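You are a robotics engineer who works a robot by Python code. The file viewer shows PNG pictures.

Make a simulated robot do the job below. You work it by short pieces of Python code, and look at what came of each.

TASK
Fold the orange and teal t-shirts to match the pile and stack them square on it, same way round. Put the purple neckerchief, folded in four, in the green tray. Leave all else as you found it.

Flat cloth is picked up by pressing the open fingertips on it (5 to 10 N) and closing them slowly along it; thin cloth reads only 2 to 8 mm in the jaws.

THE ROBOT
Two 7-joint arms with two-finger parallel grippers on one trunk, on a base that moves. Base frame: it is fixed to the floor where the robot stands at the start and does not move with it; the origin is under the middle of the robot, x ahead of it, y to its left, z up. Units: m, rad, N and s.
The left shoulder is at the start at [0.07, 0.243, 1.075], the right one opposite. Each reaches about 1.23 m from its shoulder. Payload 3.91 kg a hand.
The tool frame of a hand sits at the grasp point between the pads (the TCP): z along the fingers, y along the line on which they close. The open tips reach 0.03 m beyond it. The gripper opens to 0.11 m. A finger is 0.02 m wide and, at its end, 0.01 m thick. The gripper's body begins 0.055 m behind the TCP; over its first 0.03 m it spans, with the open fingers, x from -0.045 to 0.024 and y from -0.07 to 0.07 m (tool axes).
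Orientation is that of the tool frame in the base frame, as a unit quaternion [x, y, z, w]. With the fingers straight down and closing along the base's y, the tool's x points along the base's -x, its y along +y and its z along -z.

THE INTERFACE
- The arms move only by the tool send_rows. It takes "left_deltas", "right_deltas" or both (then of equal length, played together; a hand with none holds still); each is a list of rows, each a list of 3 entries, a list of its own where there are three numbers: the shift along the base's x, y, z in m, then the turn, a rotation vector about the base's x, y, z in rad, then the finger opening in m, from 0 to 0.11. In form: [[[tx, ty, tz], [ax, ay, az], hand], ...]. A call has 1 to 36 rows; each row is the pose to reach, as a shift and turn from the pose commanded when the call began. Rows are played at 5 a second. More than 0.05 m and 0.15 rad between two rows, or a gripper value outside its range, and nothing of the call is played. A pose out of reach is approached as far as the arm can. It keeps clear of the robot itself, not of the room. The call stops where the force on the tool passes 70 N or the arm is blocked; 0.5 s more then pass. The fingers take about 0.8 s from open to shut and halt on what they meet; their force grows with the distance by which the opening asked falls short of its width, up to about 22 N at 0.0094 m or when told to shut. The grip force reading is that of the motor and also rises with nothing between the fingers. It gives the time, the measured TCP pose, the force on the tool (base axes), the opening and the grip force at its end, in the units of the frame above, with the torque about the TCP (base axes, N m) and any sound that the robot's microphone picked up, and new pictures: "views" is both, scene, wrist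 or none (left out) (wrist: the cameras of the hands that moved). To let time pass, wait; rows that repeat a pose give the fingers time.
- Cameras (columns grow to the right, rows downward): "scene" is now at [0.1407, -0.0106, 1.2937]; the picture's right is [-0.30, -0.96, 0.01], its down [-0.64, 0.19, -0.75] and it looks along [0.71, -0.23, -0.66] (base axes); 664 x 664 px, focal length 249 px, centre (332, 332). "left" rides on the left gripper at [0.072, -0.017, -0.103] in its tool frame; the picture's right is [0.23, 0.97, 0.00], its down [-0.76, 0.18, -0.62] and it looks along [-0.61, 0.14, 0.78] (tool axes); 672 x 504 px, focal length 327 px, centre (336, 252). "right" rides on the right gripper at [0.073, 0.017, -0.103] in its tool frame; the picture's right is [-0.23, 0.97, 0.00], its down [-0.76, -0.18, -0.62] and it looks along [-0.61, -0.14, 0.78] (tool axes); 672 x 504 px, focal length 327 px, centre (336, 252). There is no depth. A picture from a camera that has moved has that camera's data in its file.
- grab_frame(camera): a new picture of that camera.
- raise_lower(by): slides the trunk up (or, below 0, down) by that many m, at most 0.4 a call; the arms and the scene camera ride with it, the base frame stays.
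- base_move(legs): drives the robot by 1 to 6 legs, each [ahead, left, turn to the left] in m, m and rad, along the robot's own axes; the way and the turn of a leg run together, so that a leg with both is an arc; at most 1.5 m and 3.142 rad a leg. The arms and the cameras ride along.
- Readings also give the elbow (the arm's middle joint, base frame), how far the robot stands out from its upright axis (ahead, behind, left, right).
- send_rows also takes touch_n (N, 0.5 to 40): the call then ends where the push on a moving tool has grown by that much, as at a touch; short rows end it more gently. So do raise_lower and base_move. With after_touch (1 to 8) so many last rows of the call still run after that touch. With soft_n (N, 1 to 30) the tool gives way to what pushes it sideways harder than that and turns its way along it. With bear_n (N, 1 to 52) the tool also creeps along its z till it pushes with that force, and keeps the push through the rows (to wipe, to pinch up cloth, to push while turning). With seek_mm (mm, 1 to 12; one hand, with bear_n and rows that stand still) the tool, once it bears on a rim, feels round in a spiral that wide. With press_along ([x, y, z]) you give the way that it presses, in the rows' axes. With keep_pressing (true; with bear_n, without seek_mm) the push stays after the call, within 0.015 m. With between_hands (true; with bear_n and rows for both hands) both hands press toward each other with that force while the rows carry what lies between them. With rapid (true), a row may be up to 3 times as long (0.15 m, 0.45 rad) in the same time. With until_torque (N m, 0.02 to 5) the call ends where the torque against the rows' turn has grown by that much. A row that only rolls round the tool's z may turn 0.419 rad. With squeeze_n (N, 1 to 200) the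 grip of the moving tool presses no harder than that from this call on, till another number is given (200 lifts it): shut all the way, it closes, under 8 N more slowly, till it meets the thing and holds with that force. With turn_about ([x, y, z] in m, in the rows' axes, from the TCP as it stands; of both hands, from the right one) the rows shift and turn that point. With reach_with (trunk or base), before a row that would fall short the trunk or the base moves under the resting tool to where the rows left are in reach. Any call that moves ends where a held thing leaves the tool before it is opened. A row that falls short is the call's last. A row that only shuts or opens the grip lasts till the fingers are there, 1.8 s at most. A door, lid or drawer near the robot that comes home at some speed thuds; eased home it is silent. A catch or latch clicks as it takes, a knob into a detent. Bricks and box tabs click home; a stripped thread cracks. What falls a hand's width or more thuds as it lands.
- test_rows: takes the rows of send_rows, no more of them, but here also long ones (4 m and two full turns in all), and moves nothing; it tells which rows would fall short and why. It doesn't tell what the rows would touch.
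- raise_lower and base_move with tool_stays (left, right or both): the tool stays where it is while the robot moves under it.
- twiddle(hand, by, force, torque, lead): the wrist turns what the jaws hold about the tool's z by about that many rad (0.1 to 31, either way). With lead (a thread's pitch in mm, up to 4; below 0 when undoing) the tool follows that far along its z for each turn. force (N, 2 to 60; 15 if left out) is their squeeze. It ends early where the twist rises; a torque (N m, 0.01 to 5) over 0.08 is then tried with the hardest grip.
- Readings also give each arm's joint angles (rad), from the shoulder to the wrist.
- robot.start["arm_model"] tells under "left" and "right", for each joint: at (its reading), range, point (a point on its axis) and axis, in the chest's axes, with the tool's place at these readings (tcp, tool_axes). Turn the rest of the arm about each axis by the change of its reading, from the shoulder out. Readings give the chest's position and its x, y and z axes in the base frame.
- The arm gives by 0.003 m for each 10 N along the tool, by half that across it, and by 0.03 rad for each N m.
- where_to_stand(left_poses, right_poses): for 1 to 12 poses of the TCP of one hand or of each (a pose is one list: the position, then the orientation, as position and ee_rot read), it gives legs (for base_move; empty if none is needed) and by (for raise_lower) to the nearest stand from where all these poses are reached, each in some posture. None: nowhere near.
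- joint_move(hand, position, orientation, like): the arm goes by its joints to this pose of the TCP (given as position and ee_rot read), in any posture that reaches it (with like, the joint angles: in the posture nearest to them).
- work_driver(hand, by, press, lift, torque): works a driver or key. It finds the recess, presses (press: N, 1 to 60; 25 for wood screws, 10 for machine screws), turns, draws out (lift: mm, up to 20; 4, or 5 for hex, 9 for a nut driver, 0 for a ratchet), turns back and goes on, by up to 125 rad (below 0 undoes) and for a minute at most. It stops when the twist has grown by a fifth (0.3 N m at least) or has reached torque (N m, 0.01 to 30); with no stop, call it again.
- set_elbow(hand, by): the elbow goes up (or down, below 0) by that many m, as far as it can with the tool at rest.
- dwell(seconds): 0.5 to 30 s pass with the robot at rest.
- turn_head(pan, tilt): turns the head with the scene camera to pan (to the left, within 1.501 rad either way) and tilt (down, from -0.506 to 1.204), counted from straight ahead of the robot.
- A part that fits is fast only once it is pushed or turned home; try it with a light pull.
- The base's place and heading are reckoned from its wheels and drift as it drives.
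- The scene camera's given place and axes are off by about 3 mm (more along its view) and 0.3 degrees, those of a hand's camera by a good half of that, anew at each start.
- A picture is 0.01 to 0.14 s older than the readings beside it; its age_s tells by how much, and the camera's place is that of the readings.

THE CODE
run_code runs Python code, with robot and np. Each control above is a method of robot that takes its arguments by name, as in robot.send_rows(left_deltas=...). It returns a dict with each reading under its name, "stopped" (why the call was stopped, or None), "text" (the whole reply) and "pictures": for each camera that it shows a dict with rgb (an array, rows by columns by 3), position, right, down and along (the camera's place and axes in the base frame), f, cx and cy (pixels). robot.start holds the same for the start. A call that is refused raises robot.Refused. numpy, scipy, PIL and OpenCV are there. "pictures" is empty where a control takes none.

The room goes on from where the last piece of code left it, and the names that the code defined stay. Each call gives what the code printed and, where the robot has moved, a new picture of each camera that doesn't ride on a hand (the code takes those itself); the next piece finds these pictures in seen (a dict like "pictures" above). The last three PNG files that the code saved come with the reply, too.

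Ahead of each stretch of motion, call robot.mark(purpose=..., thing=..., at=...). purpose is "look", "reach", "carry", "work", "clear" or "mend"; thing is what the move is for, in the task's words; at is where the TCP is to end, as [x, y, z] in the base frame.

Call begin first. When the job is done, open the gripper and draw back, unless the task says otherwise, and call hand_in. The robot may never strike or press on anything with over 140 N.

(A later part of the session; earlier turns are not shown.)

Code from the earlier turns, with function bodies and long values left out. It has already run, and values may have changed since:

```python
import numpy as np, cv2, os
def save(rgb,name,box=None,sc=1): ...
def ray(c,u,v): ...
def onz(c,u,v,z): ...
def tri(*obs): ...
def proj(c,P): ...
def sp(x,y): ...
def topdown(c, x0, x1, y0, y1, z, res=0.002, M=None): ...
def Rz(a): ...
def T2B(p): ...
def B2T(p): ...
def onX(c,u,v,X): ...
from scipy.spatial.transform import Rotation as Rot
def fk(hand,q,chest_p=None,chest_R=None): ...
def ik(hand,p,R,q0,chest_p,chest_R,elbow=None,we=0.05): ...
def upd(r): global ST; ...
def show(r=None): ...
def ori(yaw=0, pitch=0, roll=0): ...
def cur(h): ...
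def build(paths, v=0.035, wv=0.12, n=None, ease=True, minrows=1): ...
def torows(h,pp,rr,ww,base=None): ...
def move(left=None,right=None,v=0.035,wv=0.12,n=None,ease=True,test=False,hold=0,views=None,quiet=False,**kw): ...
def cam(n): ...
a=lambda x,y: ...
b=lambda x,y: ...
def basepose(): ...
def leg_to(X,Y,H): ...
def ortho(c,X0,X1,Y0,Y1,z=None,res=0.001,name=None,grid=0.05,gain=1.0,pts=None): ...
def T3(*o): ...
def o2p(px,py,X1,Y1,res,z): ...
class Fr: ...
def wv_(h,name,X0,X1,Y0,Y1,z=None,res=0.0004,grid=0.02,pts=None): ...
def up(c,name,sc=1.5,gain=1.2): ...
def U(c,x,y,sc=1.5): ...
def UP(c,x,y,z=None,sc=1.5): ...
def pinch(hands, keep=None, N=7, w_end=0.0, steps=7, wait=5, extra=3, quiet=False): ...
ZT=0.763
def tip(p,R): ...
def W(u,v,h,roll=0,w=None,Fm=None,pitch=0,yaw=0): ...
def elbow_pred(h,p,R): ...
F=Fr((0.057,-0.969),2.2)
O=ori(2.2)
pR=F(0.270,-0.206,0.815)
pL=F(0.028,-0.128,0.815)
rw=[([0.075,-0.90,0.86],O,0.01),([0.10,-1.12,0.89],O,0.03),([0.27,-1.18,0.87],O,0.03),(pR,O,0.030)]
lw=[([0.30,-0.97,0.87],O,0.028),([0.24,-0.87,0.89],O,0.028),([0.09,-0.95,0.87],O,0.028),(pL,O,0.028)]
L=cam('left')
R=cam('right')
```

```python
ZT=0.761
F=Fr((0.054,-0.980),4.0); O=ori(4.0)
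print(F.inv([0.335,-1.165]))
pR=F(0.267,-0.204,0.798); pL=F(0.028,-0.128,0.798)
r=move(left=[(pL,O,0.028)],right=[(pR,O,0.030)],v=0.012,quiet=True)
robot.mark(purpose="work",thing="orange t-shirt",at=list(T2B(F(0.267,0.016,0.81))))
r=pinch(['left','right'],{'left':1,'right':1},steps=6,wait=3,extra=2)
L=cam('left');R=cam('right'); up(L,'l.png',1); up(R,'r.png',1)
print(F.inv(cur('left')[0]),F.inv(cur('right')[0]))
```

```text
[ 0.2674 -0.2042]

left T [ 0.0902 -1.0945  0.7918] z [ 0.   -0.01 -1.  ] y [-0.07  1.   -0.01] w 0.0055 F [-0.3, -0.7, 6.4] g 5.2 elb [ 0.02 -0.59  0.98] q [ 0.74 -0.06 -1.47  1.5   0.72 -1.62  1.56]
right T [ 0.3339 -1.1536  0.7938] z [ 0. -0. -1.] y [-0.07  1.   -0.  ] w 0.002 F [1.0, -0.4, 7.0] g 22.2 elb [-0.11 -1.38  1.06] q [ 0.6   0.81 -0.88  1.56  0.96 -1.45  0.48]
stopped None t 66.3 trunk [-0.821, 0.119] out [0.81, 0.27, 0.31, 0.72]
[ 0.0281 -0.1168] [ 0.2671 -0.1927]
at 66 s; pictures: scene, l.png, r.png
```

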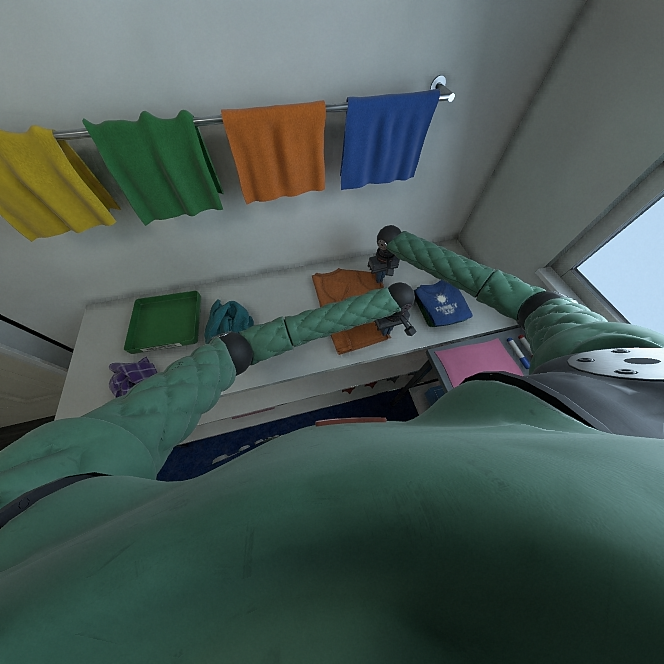

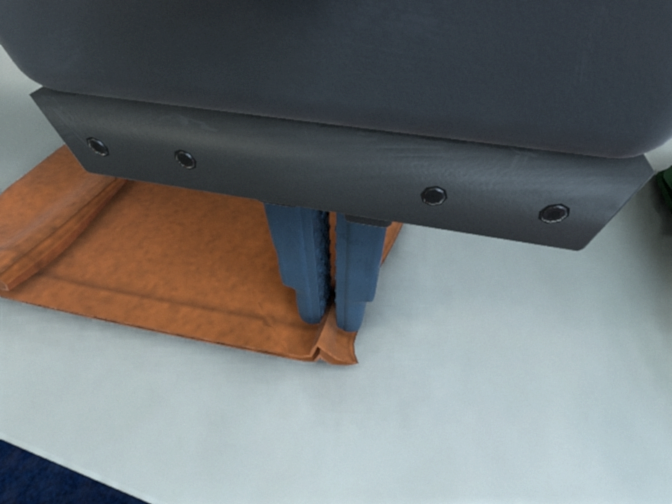

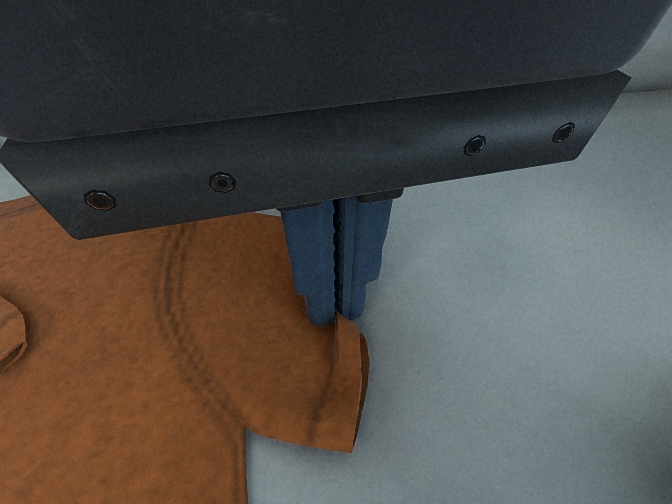

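```python
rw=[W(0.267,-0.176,0.036,-4),W(0.267,-0.138,0.072,-10),W(0.267,-0.087,0.090,-18),W(0.267,-0.030,0.072,-27),W(0.267,0.015,0.022,-36)]
lw=[W(0.028,-0.109,0.017,-6),W(0.028,-0.090,0.036,-16),W(0.028,-0.066,0.048,-28),W(0.028,-0.050,0.038,-38),W(0.028,-0.049,0.020,-45)]
move(left=lw,right=rw,test=True)
r=move(left=lw,right=rw,v=0.018,wv=0.07)
L=cam('left');R=cam('right'); up(L,'l.png'); up(R,'r.png')
ortho(cam('scene'),0,0.5,-1.25,-0.7,res=0.0007,name='c.png',gain=1.4)
```

```text
10 every row is in reach
left T [ 0.0838 -1.0062  0.7988] z [ 0.05 -0.7  -0.71] y [-0.05  0.71 -0.7 ] w 0.0051 F [0.0, 0.2, 0.3] g 5.0 elb [-0.07 -0.39  0.92] q [ 0.52  0.31 -1.3   1.82  0.73 -0.88  1.35]
right T [ 0.318  -0.928   0.8043] z [ 0.04 -0.58 -0.81] y [-0.06  0.81 -0.58] w 0.0018 F [0.1, -0.1, 0.5] g 22.6 elb [ 0.01 -1.22  1.02] q [ 0.77  0.45 -1.23  1.55  0.47 -1.98  0.86]
stopped None t 71.1 trunk [-0.821, 0.119] out [0.79, 0.27, 0.45, 0.54]
at 71 s; pictures: scene, l.png, r.png, c.png
```

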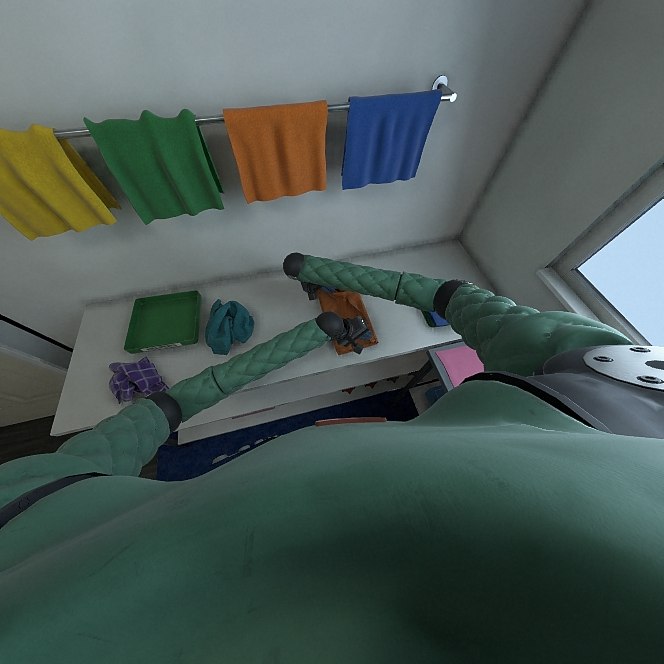

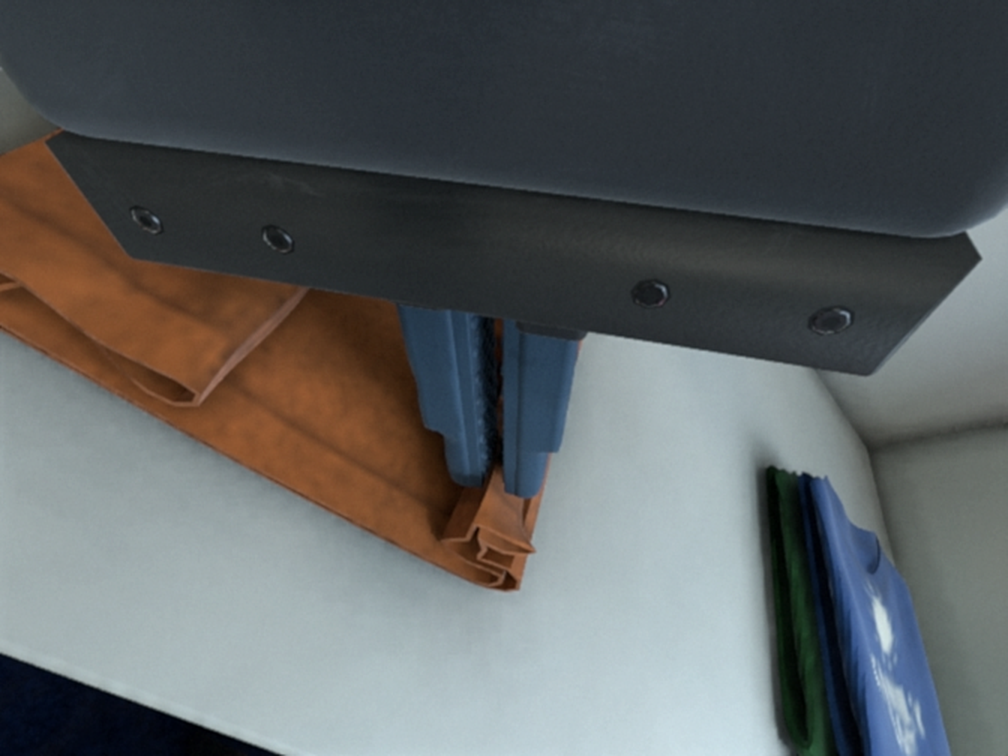

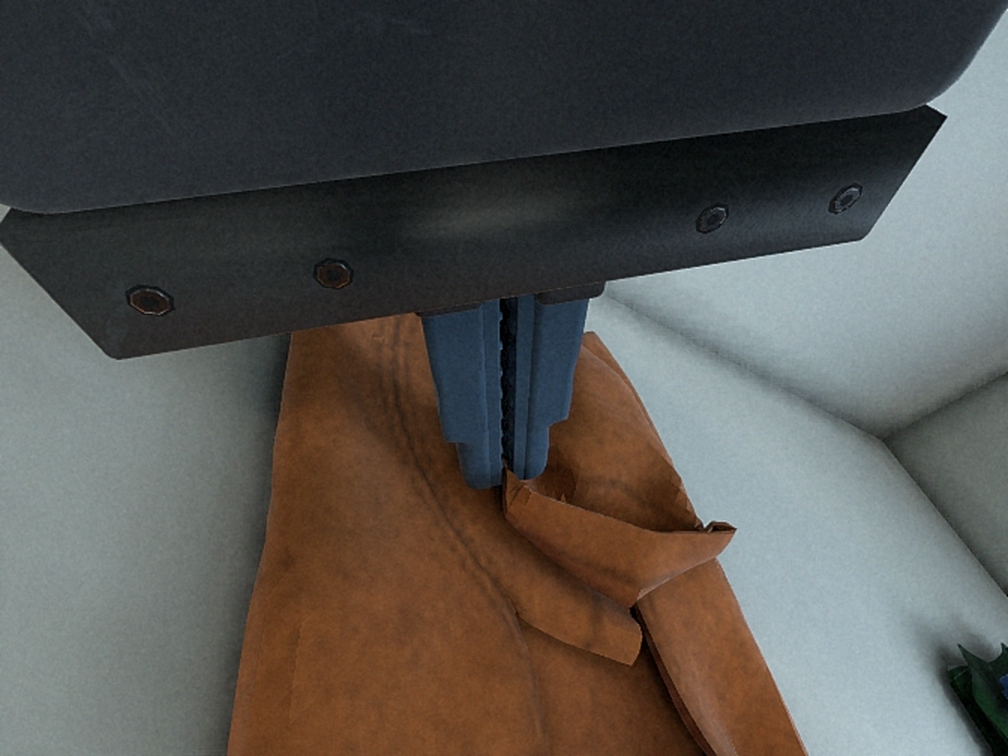

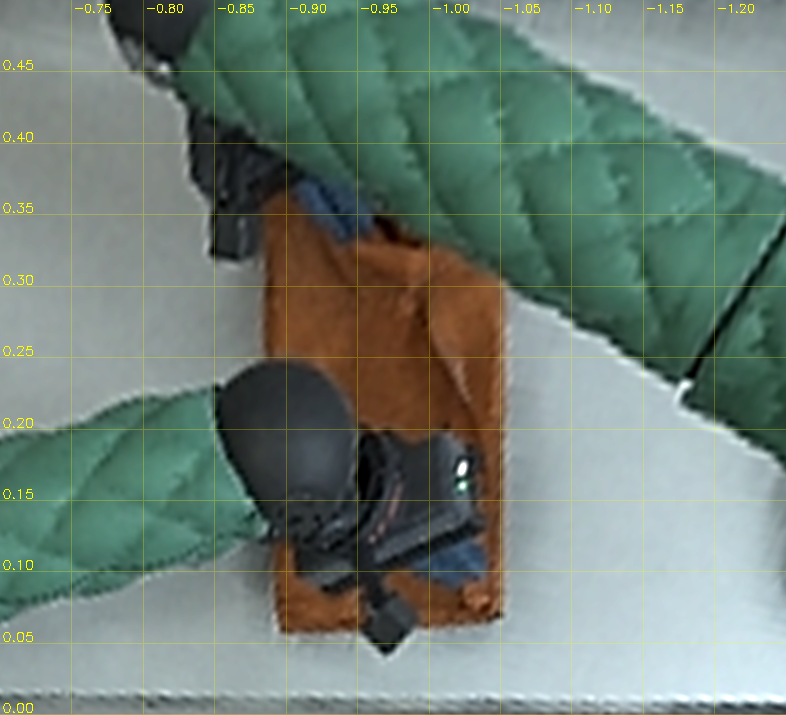

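```python
rw=[W(0.267,0.008,0.028,-32,0.034),W(0.262,0.020,0.020,-14,0.036),W(0.262,0.065,0.018,-4,0.036),W(0.262,0.09,0.04,0,0.036),W(0.25,0.05,0.11,0,0.036)]
lw=[W(0.028,-0.055,0.027,-43,0.028),W(0.028,-0.040,0.021,-22,0.028),W(0.028,0.000,0.018,-6,0.028),W(0.028,0.03,0.04,0,0.028),W(0.028,0.07,0.11,0,0.028)]
robot.mark(purpose="clear",thing="orange t-shirt",at=list(T2B(rw[-1][0])))
r=move(left=lw[:1],right=rw[:1],n=3,quiet=True)
r=move(left=lw[1:],right=rw[1:],v=0.02,wv=0.09)
L=cam('left');R=cam('right'); up(L,'l.png'); up(R,'r.png')
ortho(cam('scene'),0,0.5,-1.25,-0.7,res=0.0007,name='c.png',gain=1.4)
```

```text
left T [ 0.0766 -0.9078  0.9015] z [ 0.  0. -1.] y [-0.07  1.    0.  ] w 0.0286 F [-0.1, 0.1, -0.1] g 0.1 elb [ 0.03 -0.42  1.  ] q [ 0.77  0.27 -1.37  1.99  0.83 -1.81  1.62]
right T [ 0.2999 -0.9126  0.9002] z [-0. -0. -1.] y [-0.07  1.   -0.  ] w 0.0356 F [0.0, 0.3, -0.1] g 0.0 elb [-0.04 -1.28  1.02] q [ 0.67  0.58 -0.92  1.8   0.87 -1.76  0.83]
stopped None t 75.6 trunk [-0.821, 0.119] out [0.78, 0.27, 0.43, 0.61]
at 76 s; pictures: scene, l.png, r.png, c.png
```

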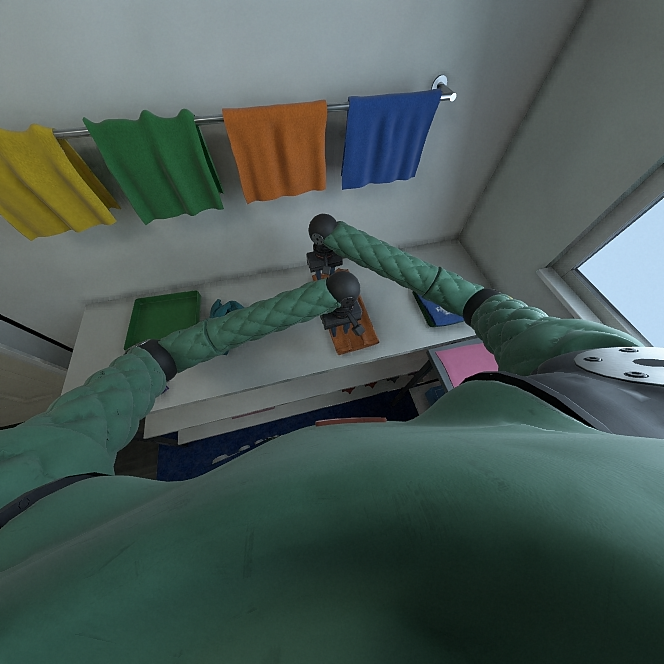

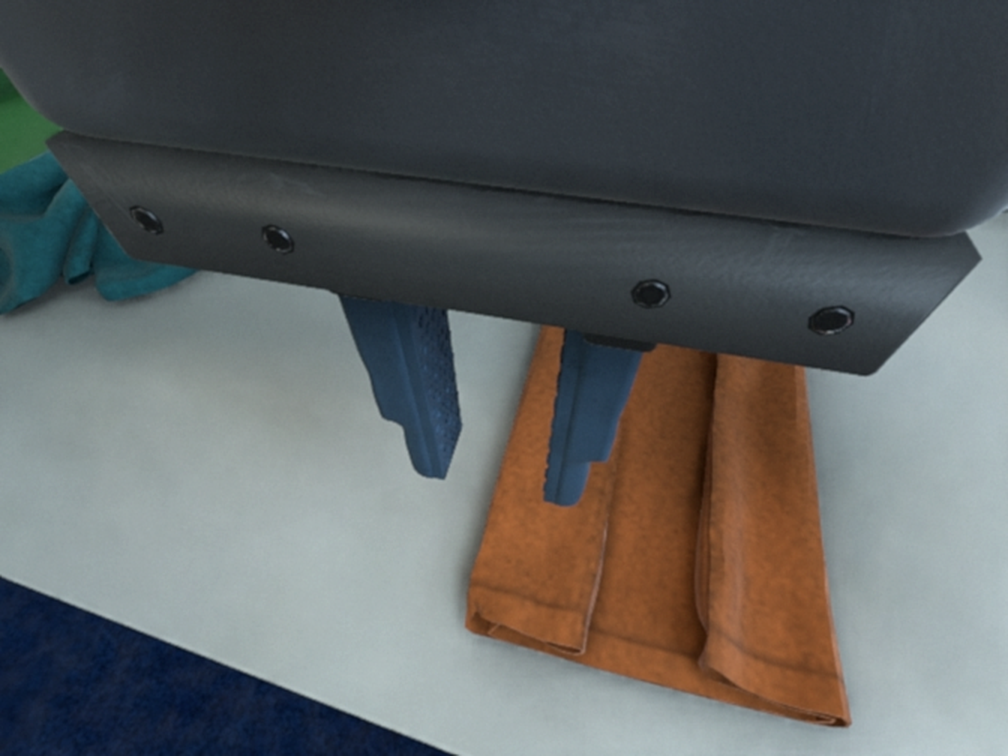

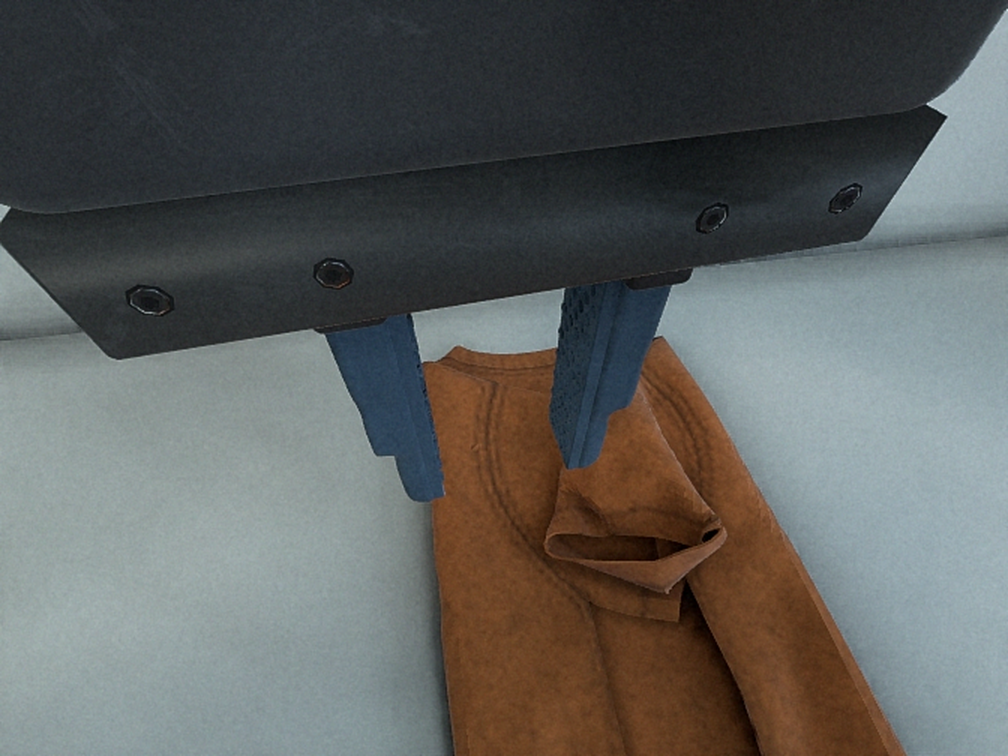

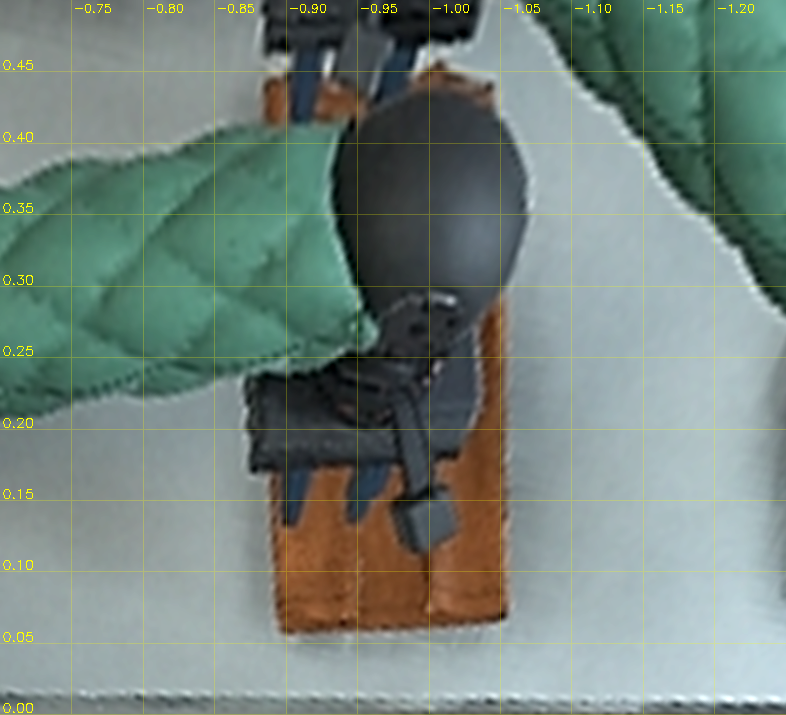

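```python
ortho(R,0.2,0.47,-1.1,-0.84,z=ZT+0.012,res=0.0003,name='a.png',grid=0.02,gain=1.7)
save(np.clip(np.asarray(R['rgb'])[::-1,::-1]*1.8,0,255),'b.png',(330,220,530,440),4.5)
ortho(L,0.02,0.26,-1.1,-0.84,z=ZT+0.006,res=0.0003,name='c.png',grid=0.02,gain=1.4)
```

```text
at 76 s; pictures: a.png, b.png, c.png
```

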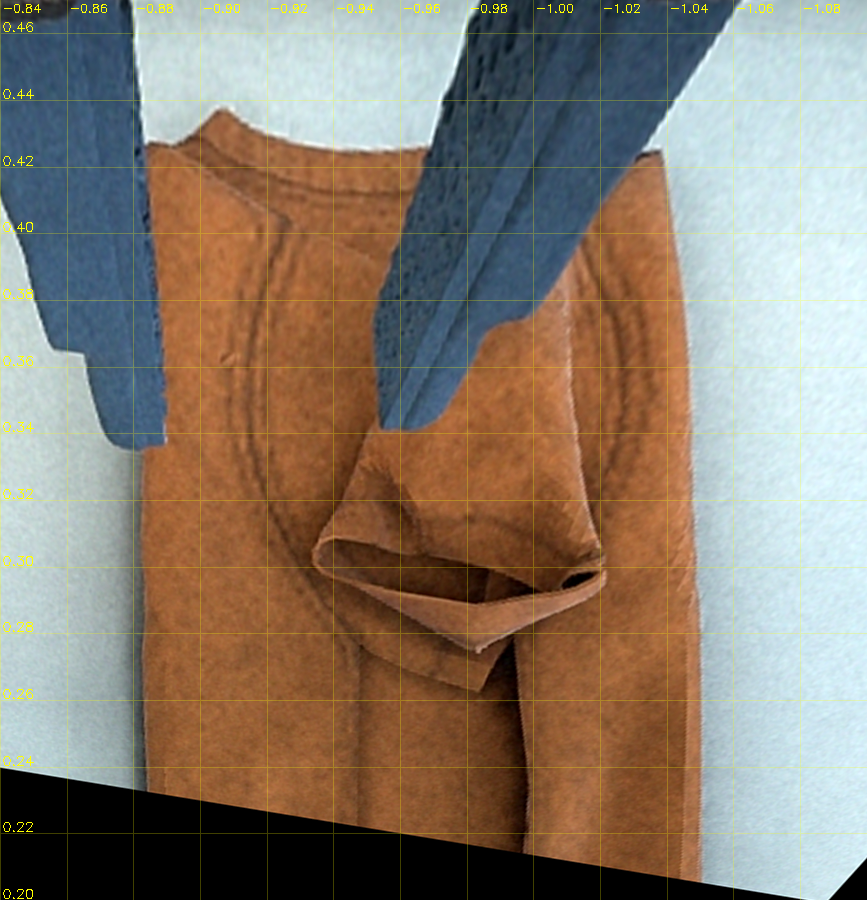

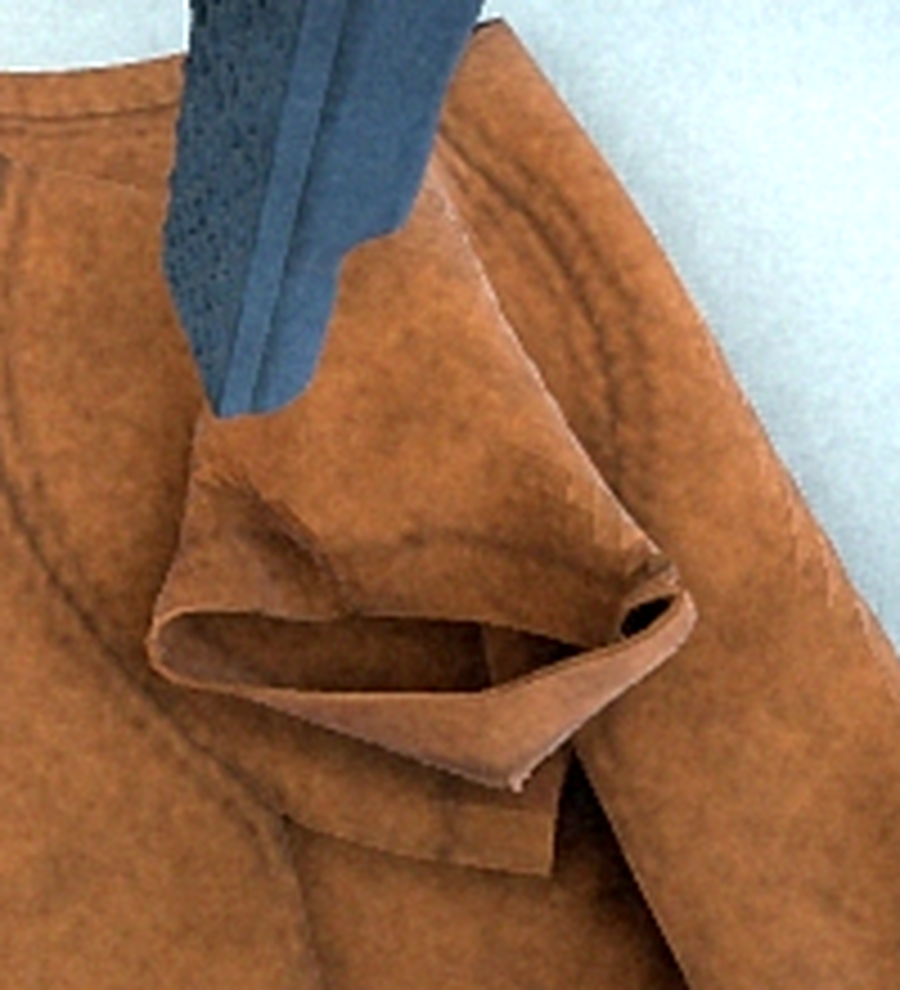

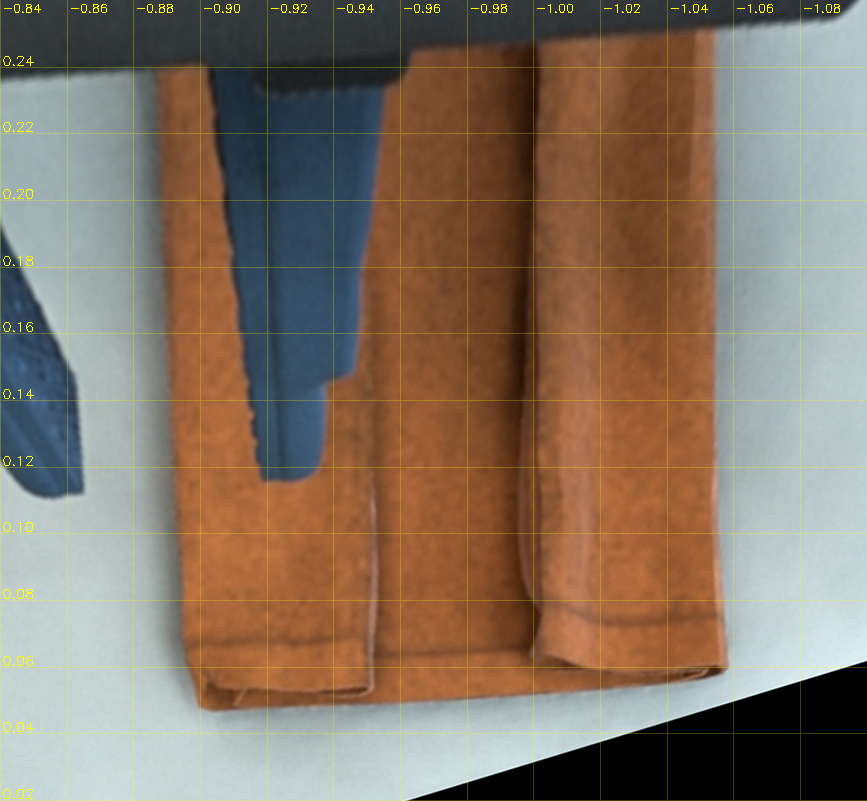

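```python
R5=R
robot.mark(purpose="reach",thing="orange t-shirt",at=list(T2B([0.315,-1.036,0.83])))
r=move(left=[([0.07,-0.88,0.89],ori(-40),0.032),([0.07,-0.87,0.87],ori(-87),0.032)],right=[([0.305,-1.0,0.88],ori(-5),0.015),([0.312,-1.038,0.835],ori(-15),0.0)],v=0.03,wv=0.13)
R=cam('right'); up(R,'r.png',1.5,1.6)
up(R5,'r5.png',1.5,1.6)
```

```text
left T [ 0.0704 -0.87    0.8698] z [-0. -0. -1.] y [ 1.    0.05 -0.  ] w 0.0315 F [0.0, 0.2, 0.1] g 0.0 elb [ 0.1  -0.37  1.1 ] q [ 1.02  0.36 -1.68  2.01  0.97 -1.53  0.18]
right T [ 0.3124 -1.0381  0.8347] z [ 0.  0. -1.] y [0.25 0.97 0.  ] w 0.0 F [0.0, 0.0, -0.1] g 17.1 elb [-0.1  -1.34  1.02] q [ 0.56  0.7  -0.82  1.71  0.86 -1.62  0.95]
stopped None t 79.2 trunk [-0.821, 0.119] out [0.79, 0.27, 0.47, 0.67]
at 79 s; pictures: scene, r.png, r5.png
```

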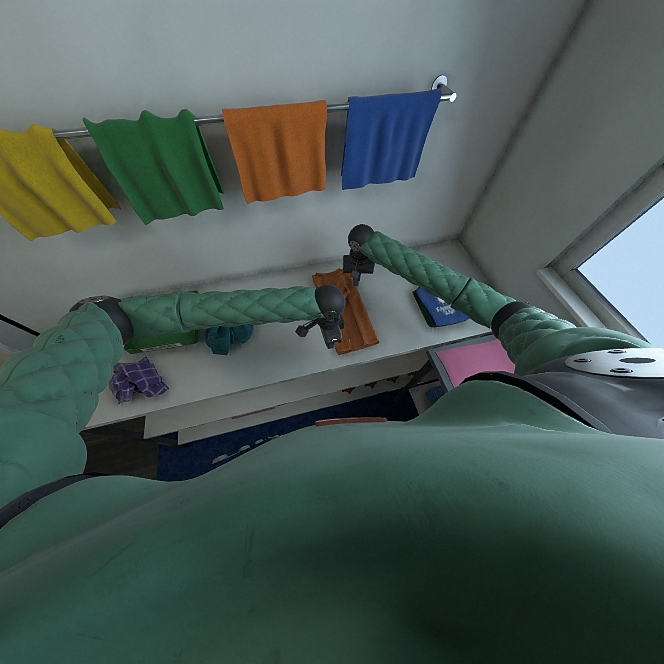

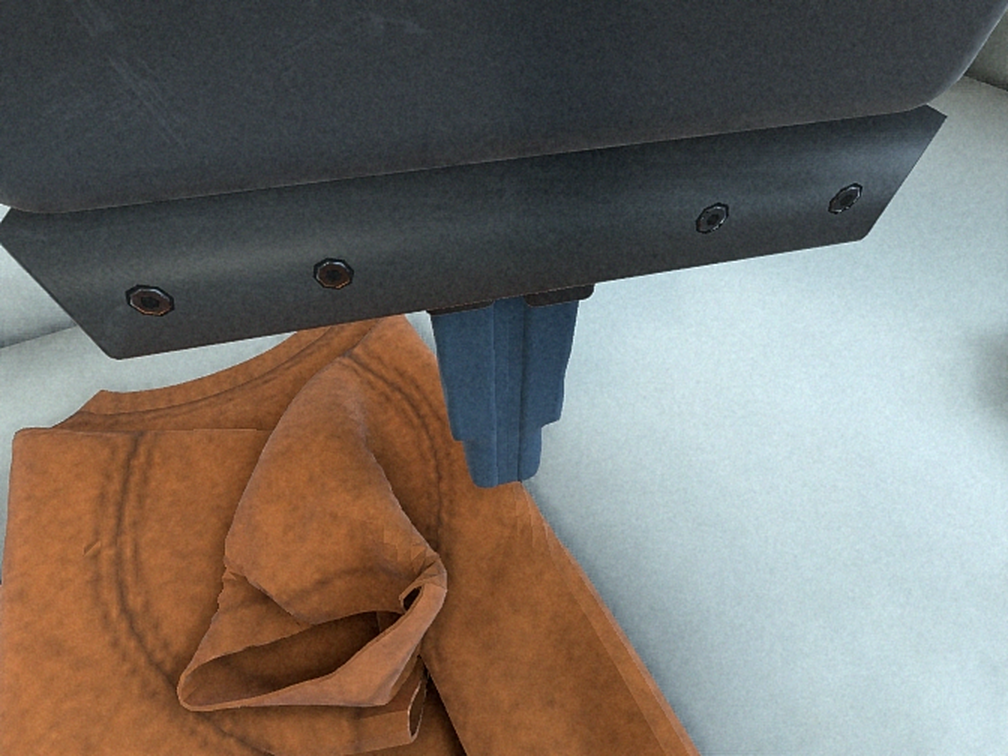

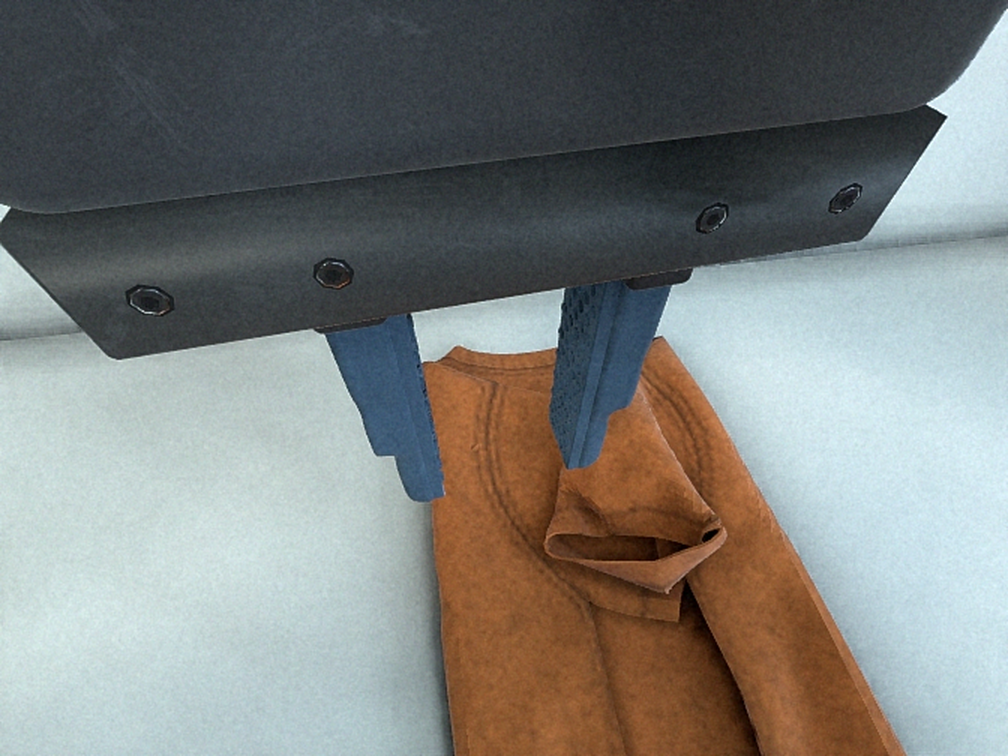

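```python
for n,a_,b_ in[('tip',(712,535),(411,598)),('cuff left',(545,546),(178,691)),('low corner',(668,592),(388,703)),('mark',(477,447),(93,549)),('lslv corner',(679,621),(415,742)),('collarL',(458,346),(103,391)),('shoulderL',(424,364),(14,432))]:
    print(n,T3(U(R5,*a_),U(R,*b_)))
```

```text
tip (array([ 0.2872, -0.9985,  0.8047]), 0.0005)
cuff left (array([ 0.3021, -0.9328,  0.7807]), 0.0006)
low corner (array([ 0.2738, -0.9819,  0.7777]), 0.0002)
mark (array([ 0.3616, -0.909 ,  0.7746]), 0.0001)
lslv corner (array([ 0.263 , -0.9846,  0.7714]), 0.0002)
collarL (array([ 0.4469, -0.9071,  0.7633]), 0.0004)
shoulderL (array([ 0.4224, -0.8851,  0.7786]), 0.001)
at 79 s; pictures: none, as the robot has not moved
```

```python
robot.mark(purpose="work",thing="orange t-shirt",at=list(T2B([0.345,-0.90,0.815])))
O2=ori(-22)
r=move(right=[([0.290,-1.030,0.820],O2,0.0),([0.312,-0.975,0.817],O2,0.0),([0.346,-0.905,0.812],O2,0.0),([0.345,-0.885,0.83],ori(-15),0.0),([0.28,-0.96,0.89],ori(10),0.02)],v=0.02)
R=cam('right'); up(R,'r.png',1.5,1.6)
```

```text
left T [ 0.0702 -0.8701  0.87  ] z [-0. -0. -1.] y [ 1.    0.05 -0.  ] w 0.0315 F [0.1, 0.1, 0.1] g 0.0 elb [ 0.1  -0.37  1.1 ] q [ 1.02  0.36 -1.68  2.01  0.97 -1.53  0.18]
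right T [ 0.2793 -0.96    0.8903] z [ 0.01 -0.   -1.  ] y [-0.17  0.99 -0.  ] w 0.02 F [0.1, 0.5, -0.1] g 0.0 elb [-0.07 -1.33  1.04] q [ 0.65  0.68 -0.93  1.85  0.9  -1.7   0.72]
stopped None t 83.2 trunk [-0.821, 0.119] out [0.76, 0.27, 0.47, 0.66]
at 83 s; pictures: scene, r.png
```

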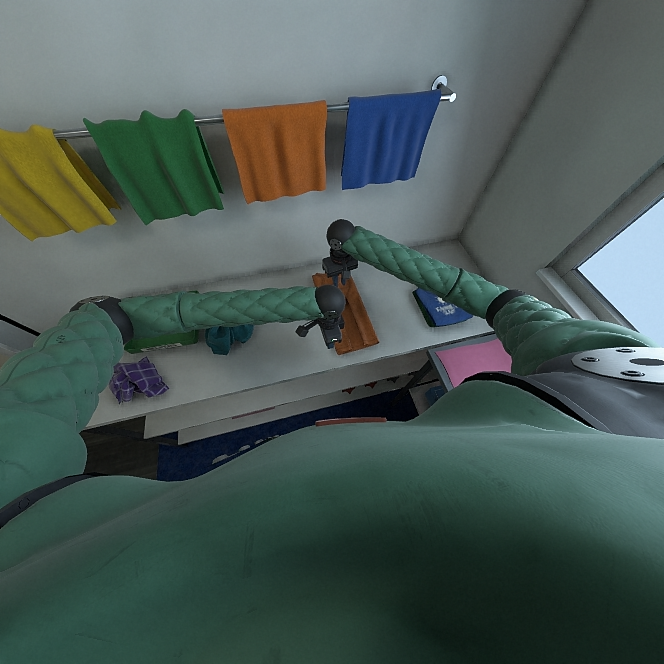

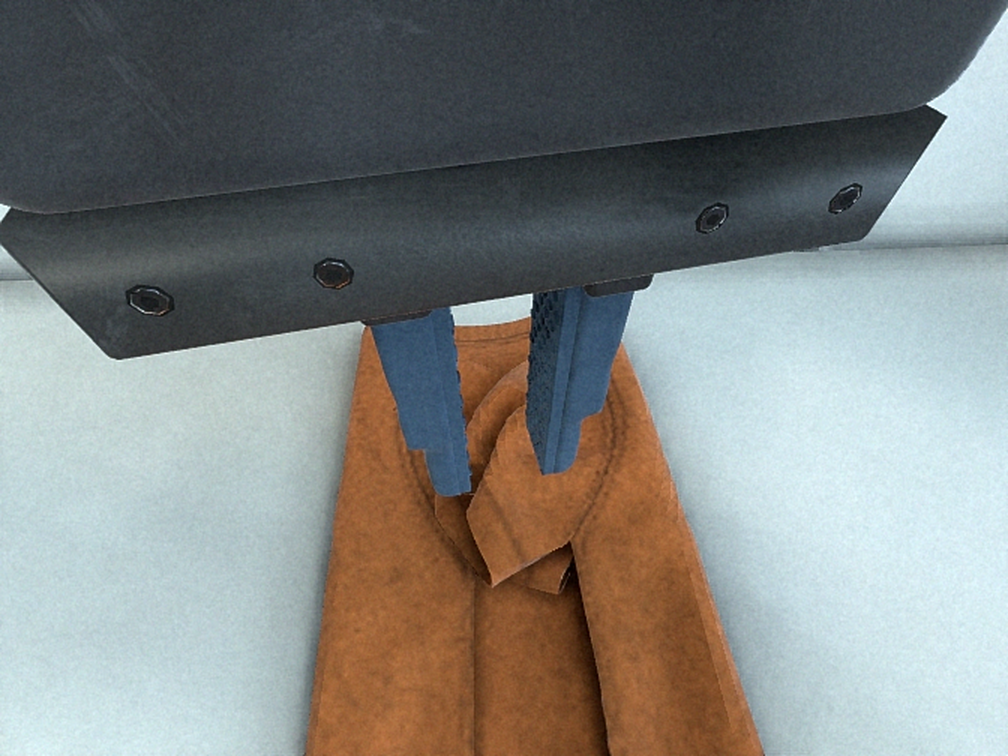

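```python
R6=R
ortho(R,0.2,0.47,-1.1,-0.84,z=ZT+0.014,res=0.0003,name='a.png',grid=0.02,gain=1.7)
F=Fr((0.052,-0.977),2.3)
def W2(side,u,v,h,lean=0,w=None,out=4,Fm=None):
    # hand closing along u; camera outward. lean>0: wrist leads toward +u (fingers point back); out: wrist tilted outward
    Fm=Fm or F; s=1 if side=='left' else -1
    R=Rz(np.radians(Fm.a))@Rot.from_rotvec([0,np.radians(lean),0]).as_matrix()@Rot.from_rotvec([-s*np.radians(out),0,0]).as_matrix()@ori(-90*s)
    return (tip(Fm(u,v,ZT+h),R),R,w)
lw=[(None,None,None),W2('left',0.024,0.061,0.03,w=0.032)]
rw=[([0.16,-1.06,0.88],ori(55),0.032),W2('right',0.024,-0.061,0.03,w=0.032)]
print(lw[-1],rw[-1])
move(left=lw,right=rw,test=True)
```

```text
(array([ 0.0734, -0.913 ,  0.8209]), array([[-0.04  ,  0.9992,  0.0028],
       [ 0.9968,  0.0401, -0.0697],
       [-0.0698, -0.    , -0.9976]]), 0.032) (array([ 0.0785, -1.0391,  0.8209]), array([[ 0.04  , -0.9992, -0.0028],
       [-0.9968, -0.0401,  0.0697],
       [-0.0698,  0.    , -0.9976]]), 0.032)
14 every row is in reach
at 83 s; pictures: scene, a.png
```

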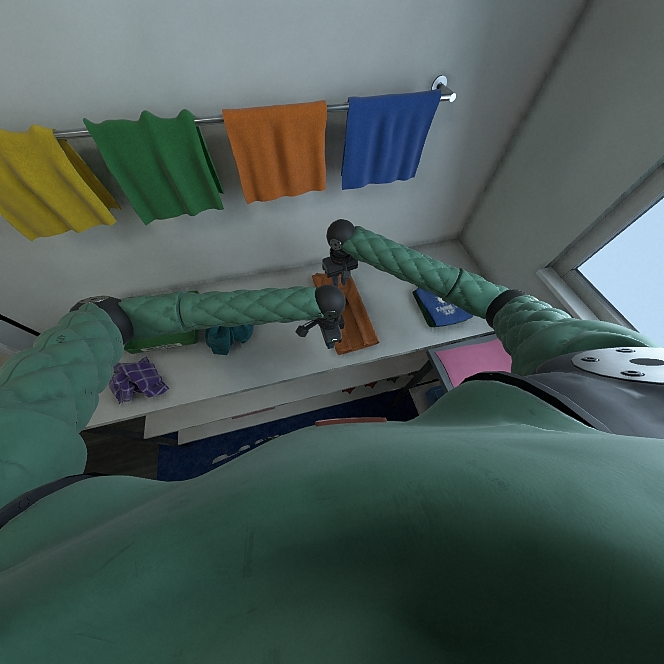

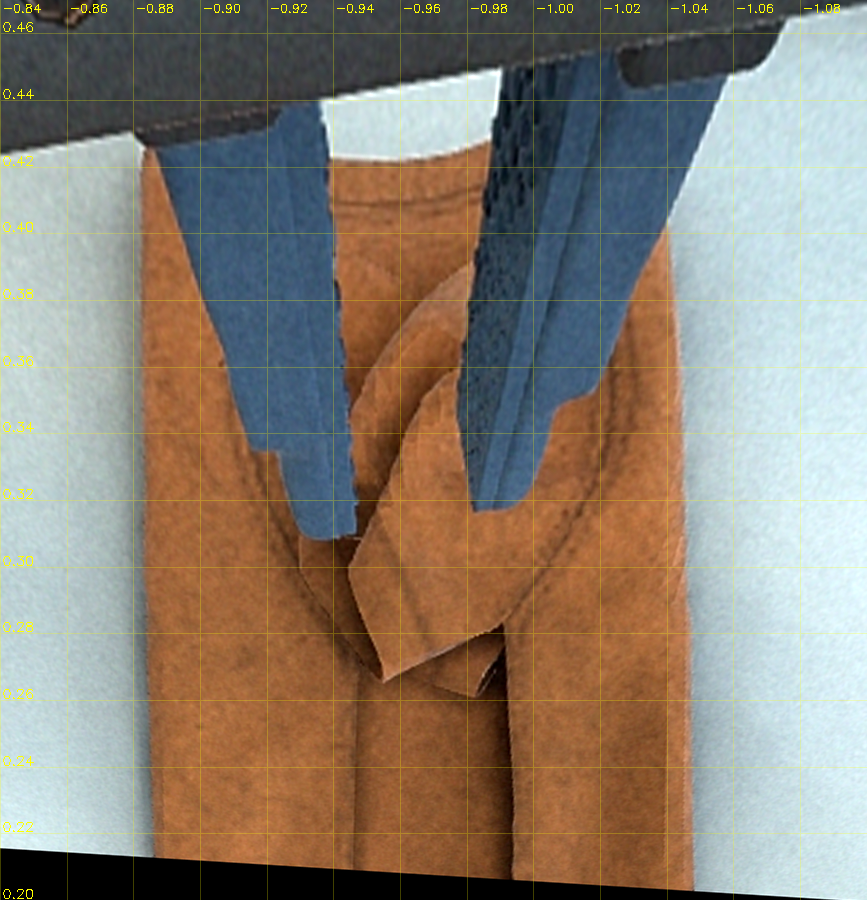

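```python
robot.mark(purpose="reach",thing="orange t-shirt",at=list(T2B(rw[-1][0])))
r=move(left=lw,right=rw,v=0.03,wv=0.13)
L=cam('left');R=cam('right')
ortho(R,0.0,0.2,-1.1,-0.86,z=ZT+0.005,res=0.0003,name='a.png',grid=0.02,gain=1.5)
ortho(L,0.0,0.2,-1.1,-0.86,z=ZT+0.005,res=0.0003,name='b.png',grid=0.02,gain=1.3)
```

```text
left T [ 0.0727 -0.9133  0.8208] z [ 0.   -0.07 -1.  ] y [1.   0.04 0.  ] w 0.0315 F [-0.1, 0.2, 0.2] g 0.0 elb [ 0.09 -0.4   1.07] q [ 0.97  0.3  -1.7   1.91  0.9  -1.42  0.16]
right T [ 0.078  -1.039   0.8208] z [-0.    0.07 -1.  ] y [-1.   -0.04 -0.  ] w 0.0319 F [-0.2, 0.1, -0.3] g 0.1 elb [-0.2  -1.46  1.12] q [ 0.5   1.04 -1.14  2.16  0.89 -1.35 -0.56]
stopped None t 86.3 trunk [-0.821, 0.119] out [0.6, 0.27, 0.44, 0.79]
at 86 s; pictures: scene, a.png, b.png
```

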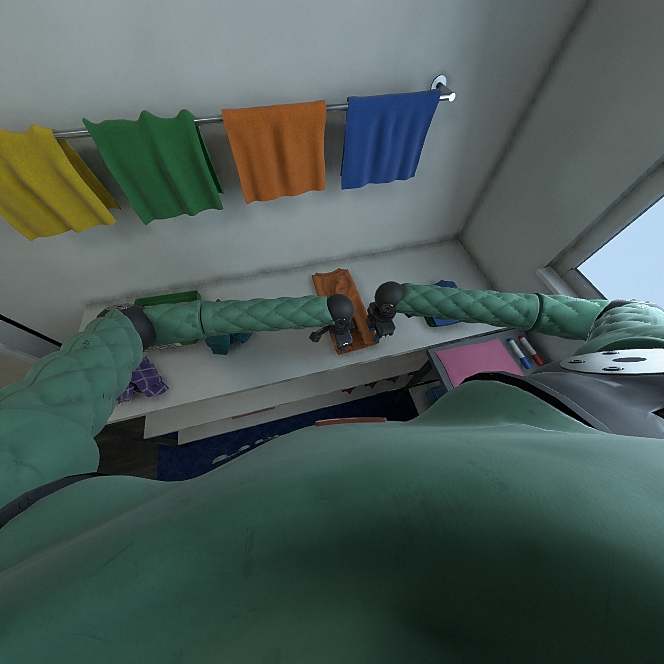

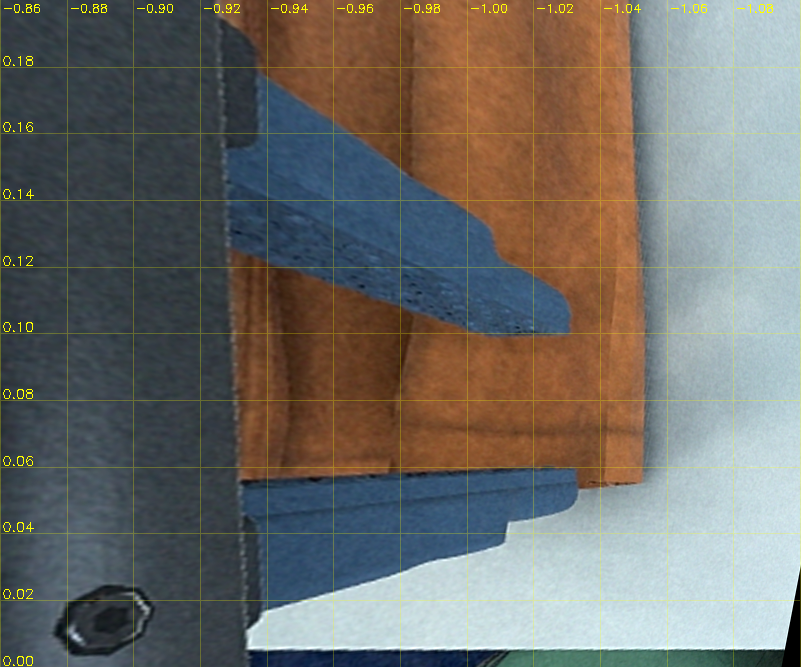

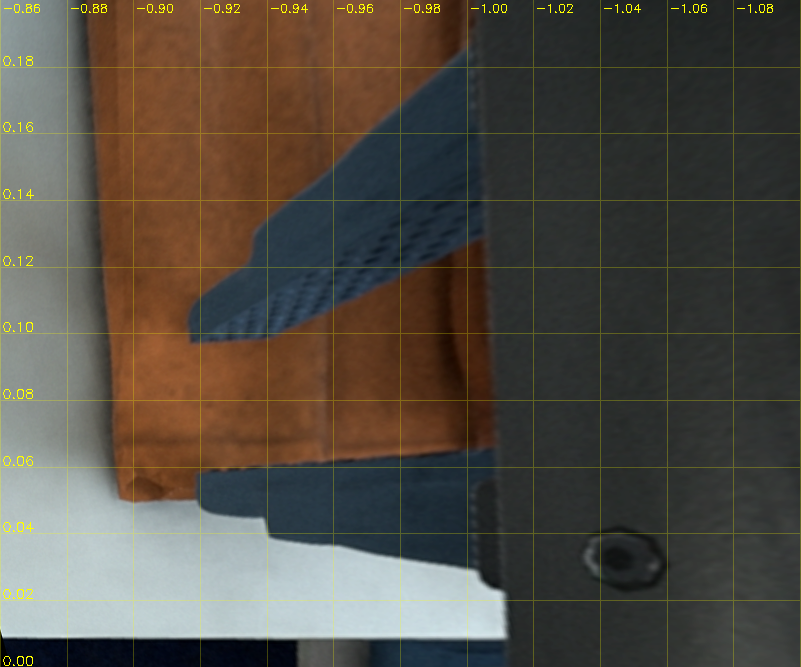

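```python
r=upd(robot.set_elbow(hand='right',by=-0.15))
r=move(left=[W2('left',0.025,0.060,0.010,w=0.032)],right=[W2('right',0.025,-0.058,0.010,w=0.032)],v=0.012,quiet=True)
robot.mark(purpose="work",thing="orange t-shirt",at=list(T2B([0.32,-1.02,0.81])))
r=pinch(['left','right'],{'left':1,'right':-1},steps=6,wait=3,extra=2)
L=cam('left');R=cam('right'); up(L,'l.png',1.5,1.4); up(R,'r.png',1.5,1.4)
print(F.inv(cur('left')[0]),F.inv(cur('right')[0]))
```

```text
left T [ 0.0871 -0.9146  0.7944] z [ 0.   -0.07 -1.  ] y [ 1.    0.03 -0.  ] w 0.0057 F [-1.7, 0.1, 7.0] g 5.2 elb [ 0.09 -0.4   1.06] q [ 0.96  0.29 -1.71  1.84  0.9  -1.38  0.1 ]
right T [ 0.0929 -1.0348  0.796 ] z [-0.    0.07 -1.  ] y [-1.   -0.04 -0.  ] w 0.0042 F [-1.2, -1.2, 6.8] g 20.8 elb [-0.3  -1.36  0.96] q [ 0.04  0.74 -0.53  2.1   0.7  -1.63 -0.89]
stopped None t 96.4 trunk [-0.821, 0.119] out [0.6, 0.27, 0.43, 0.7]
[0.0376 0.0609] [ 0.0385 -0.0594]
at 96 s; pictures: scene, l.png, r.png
```

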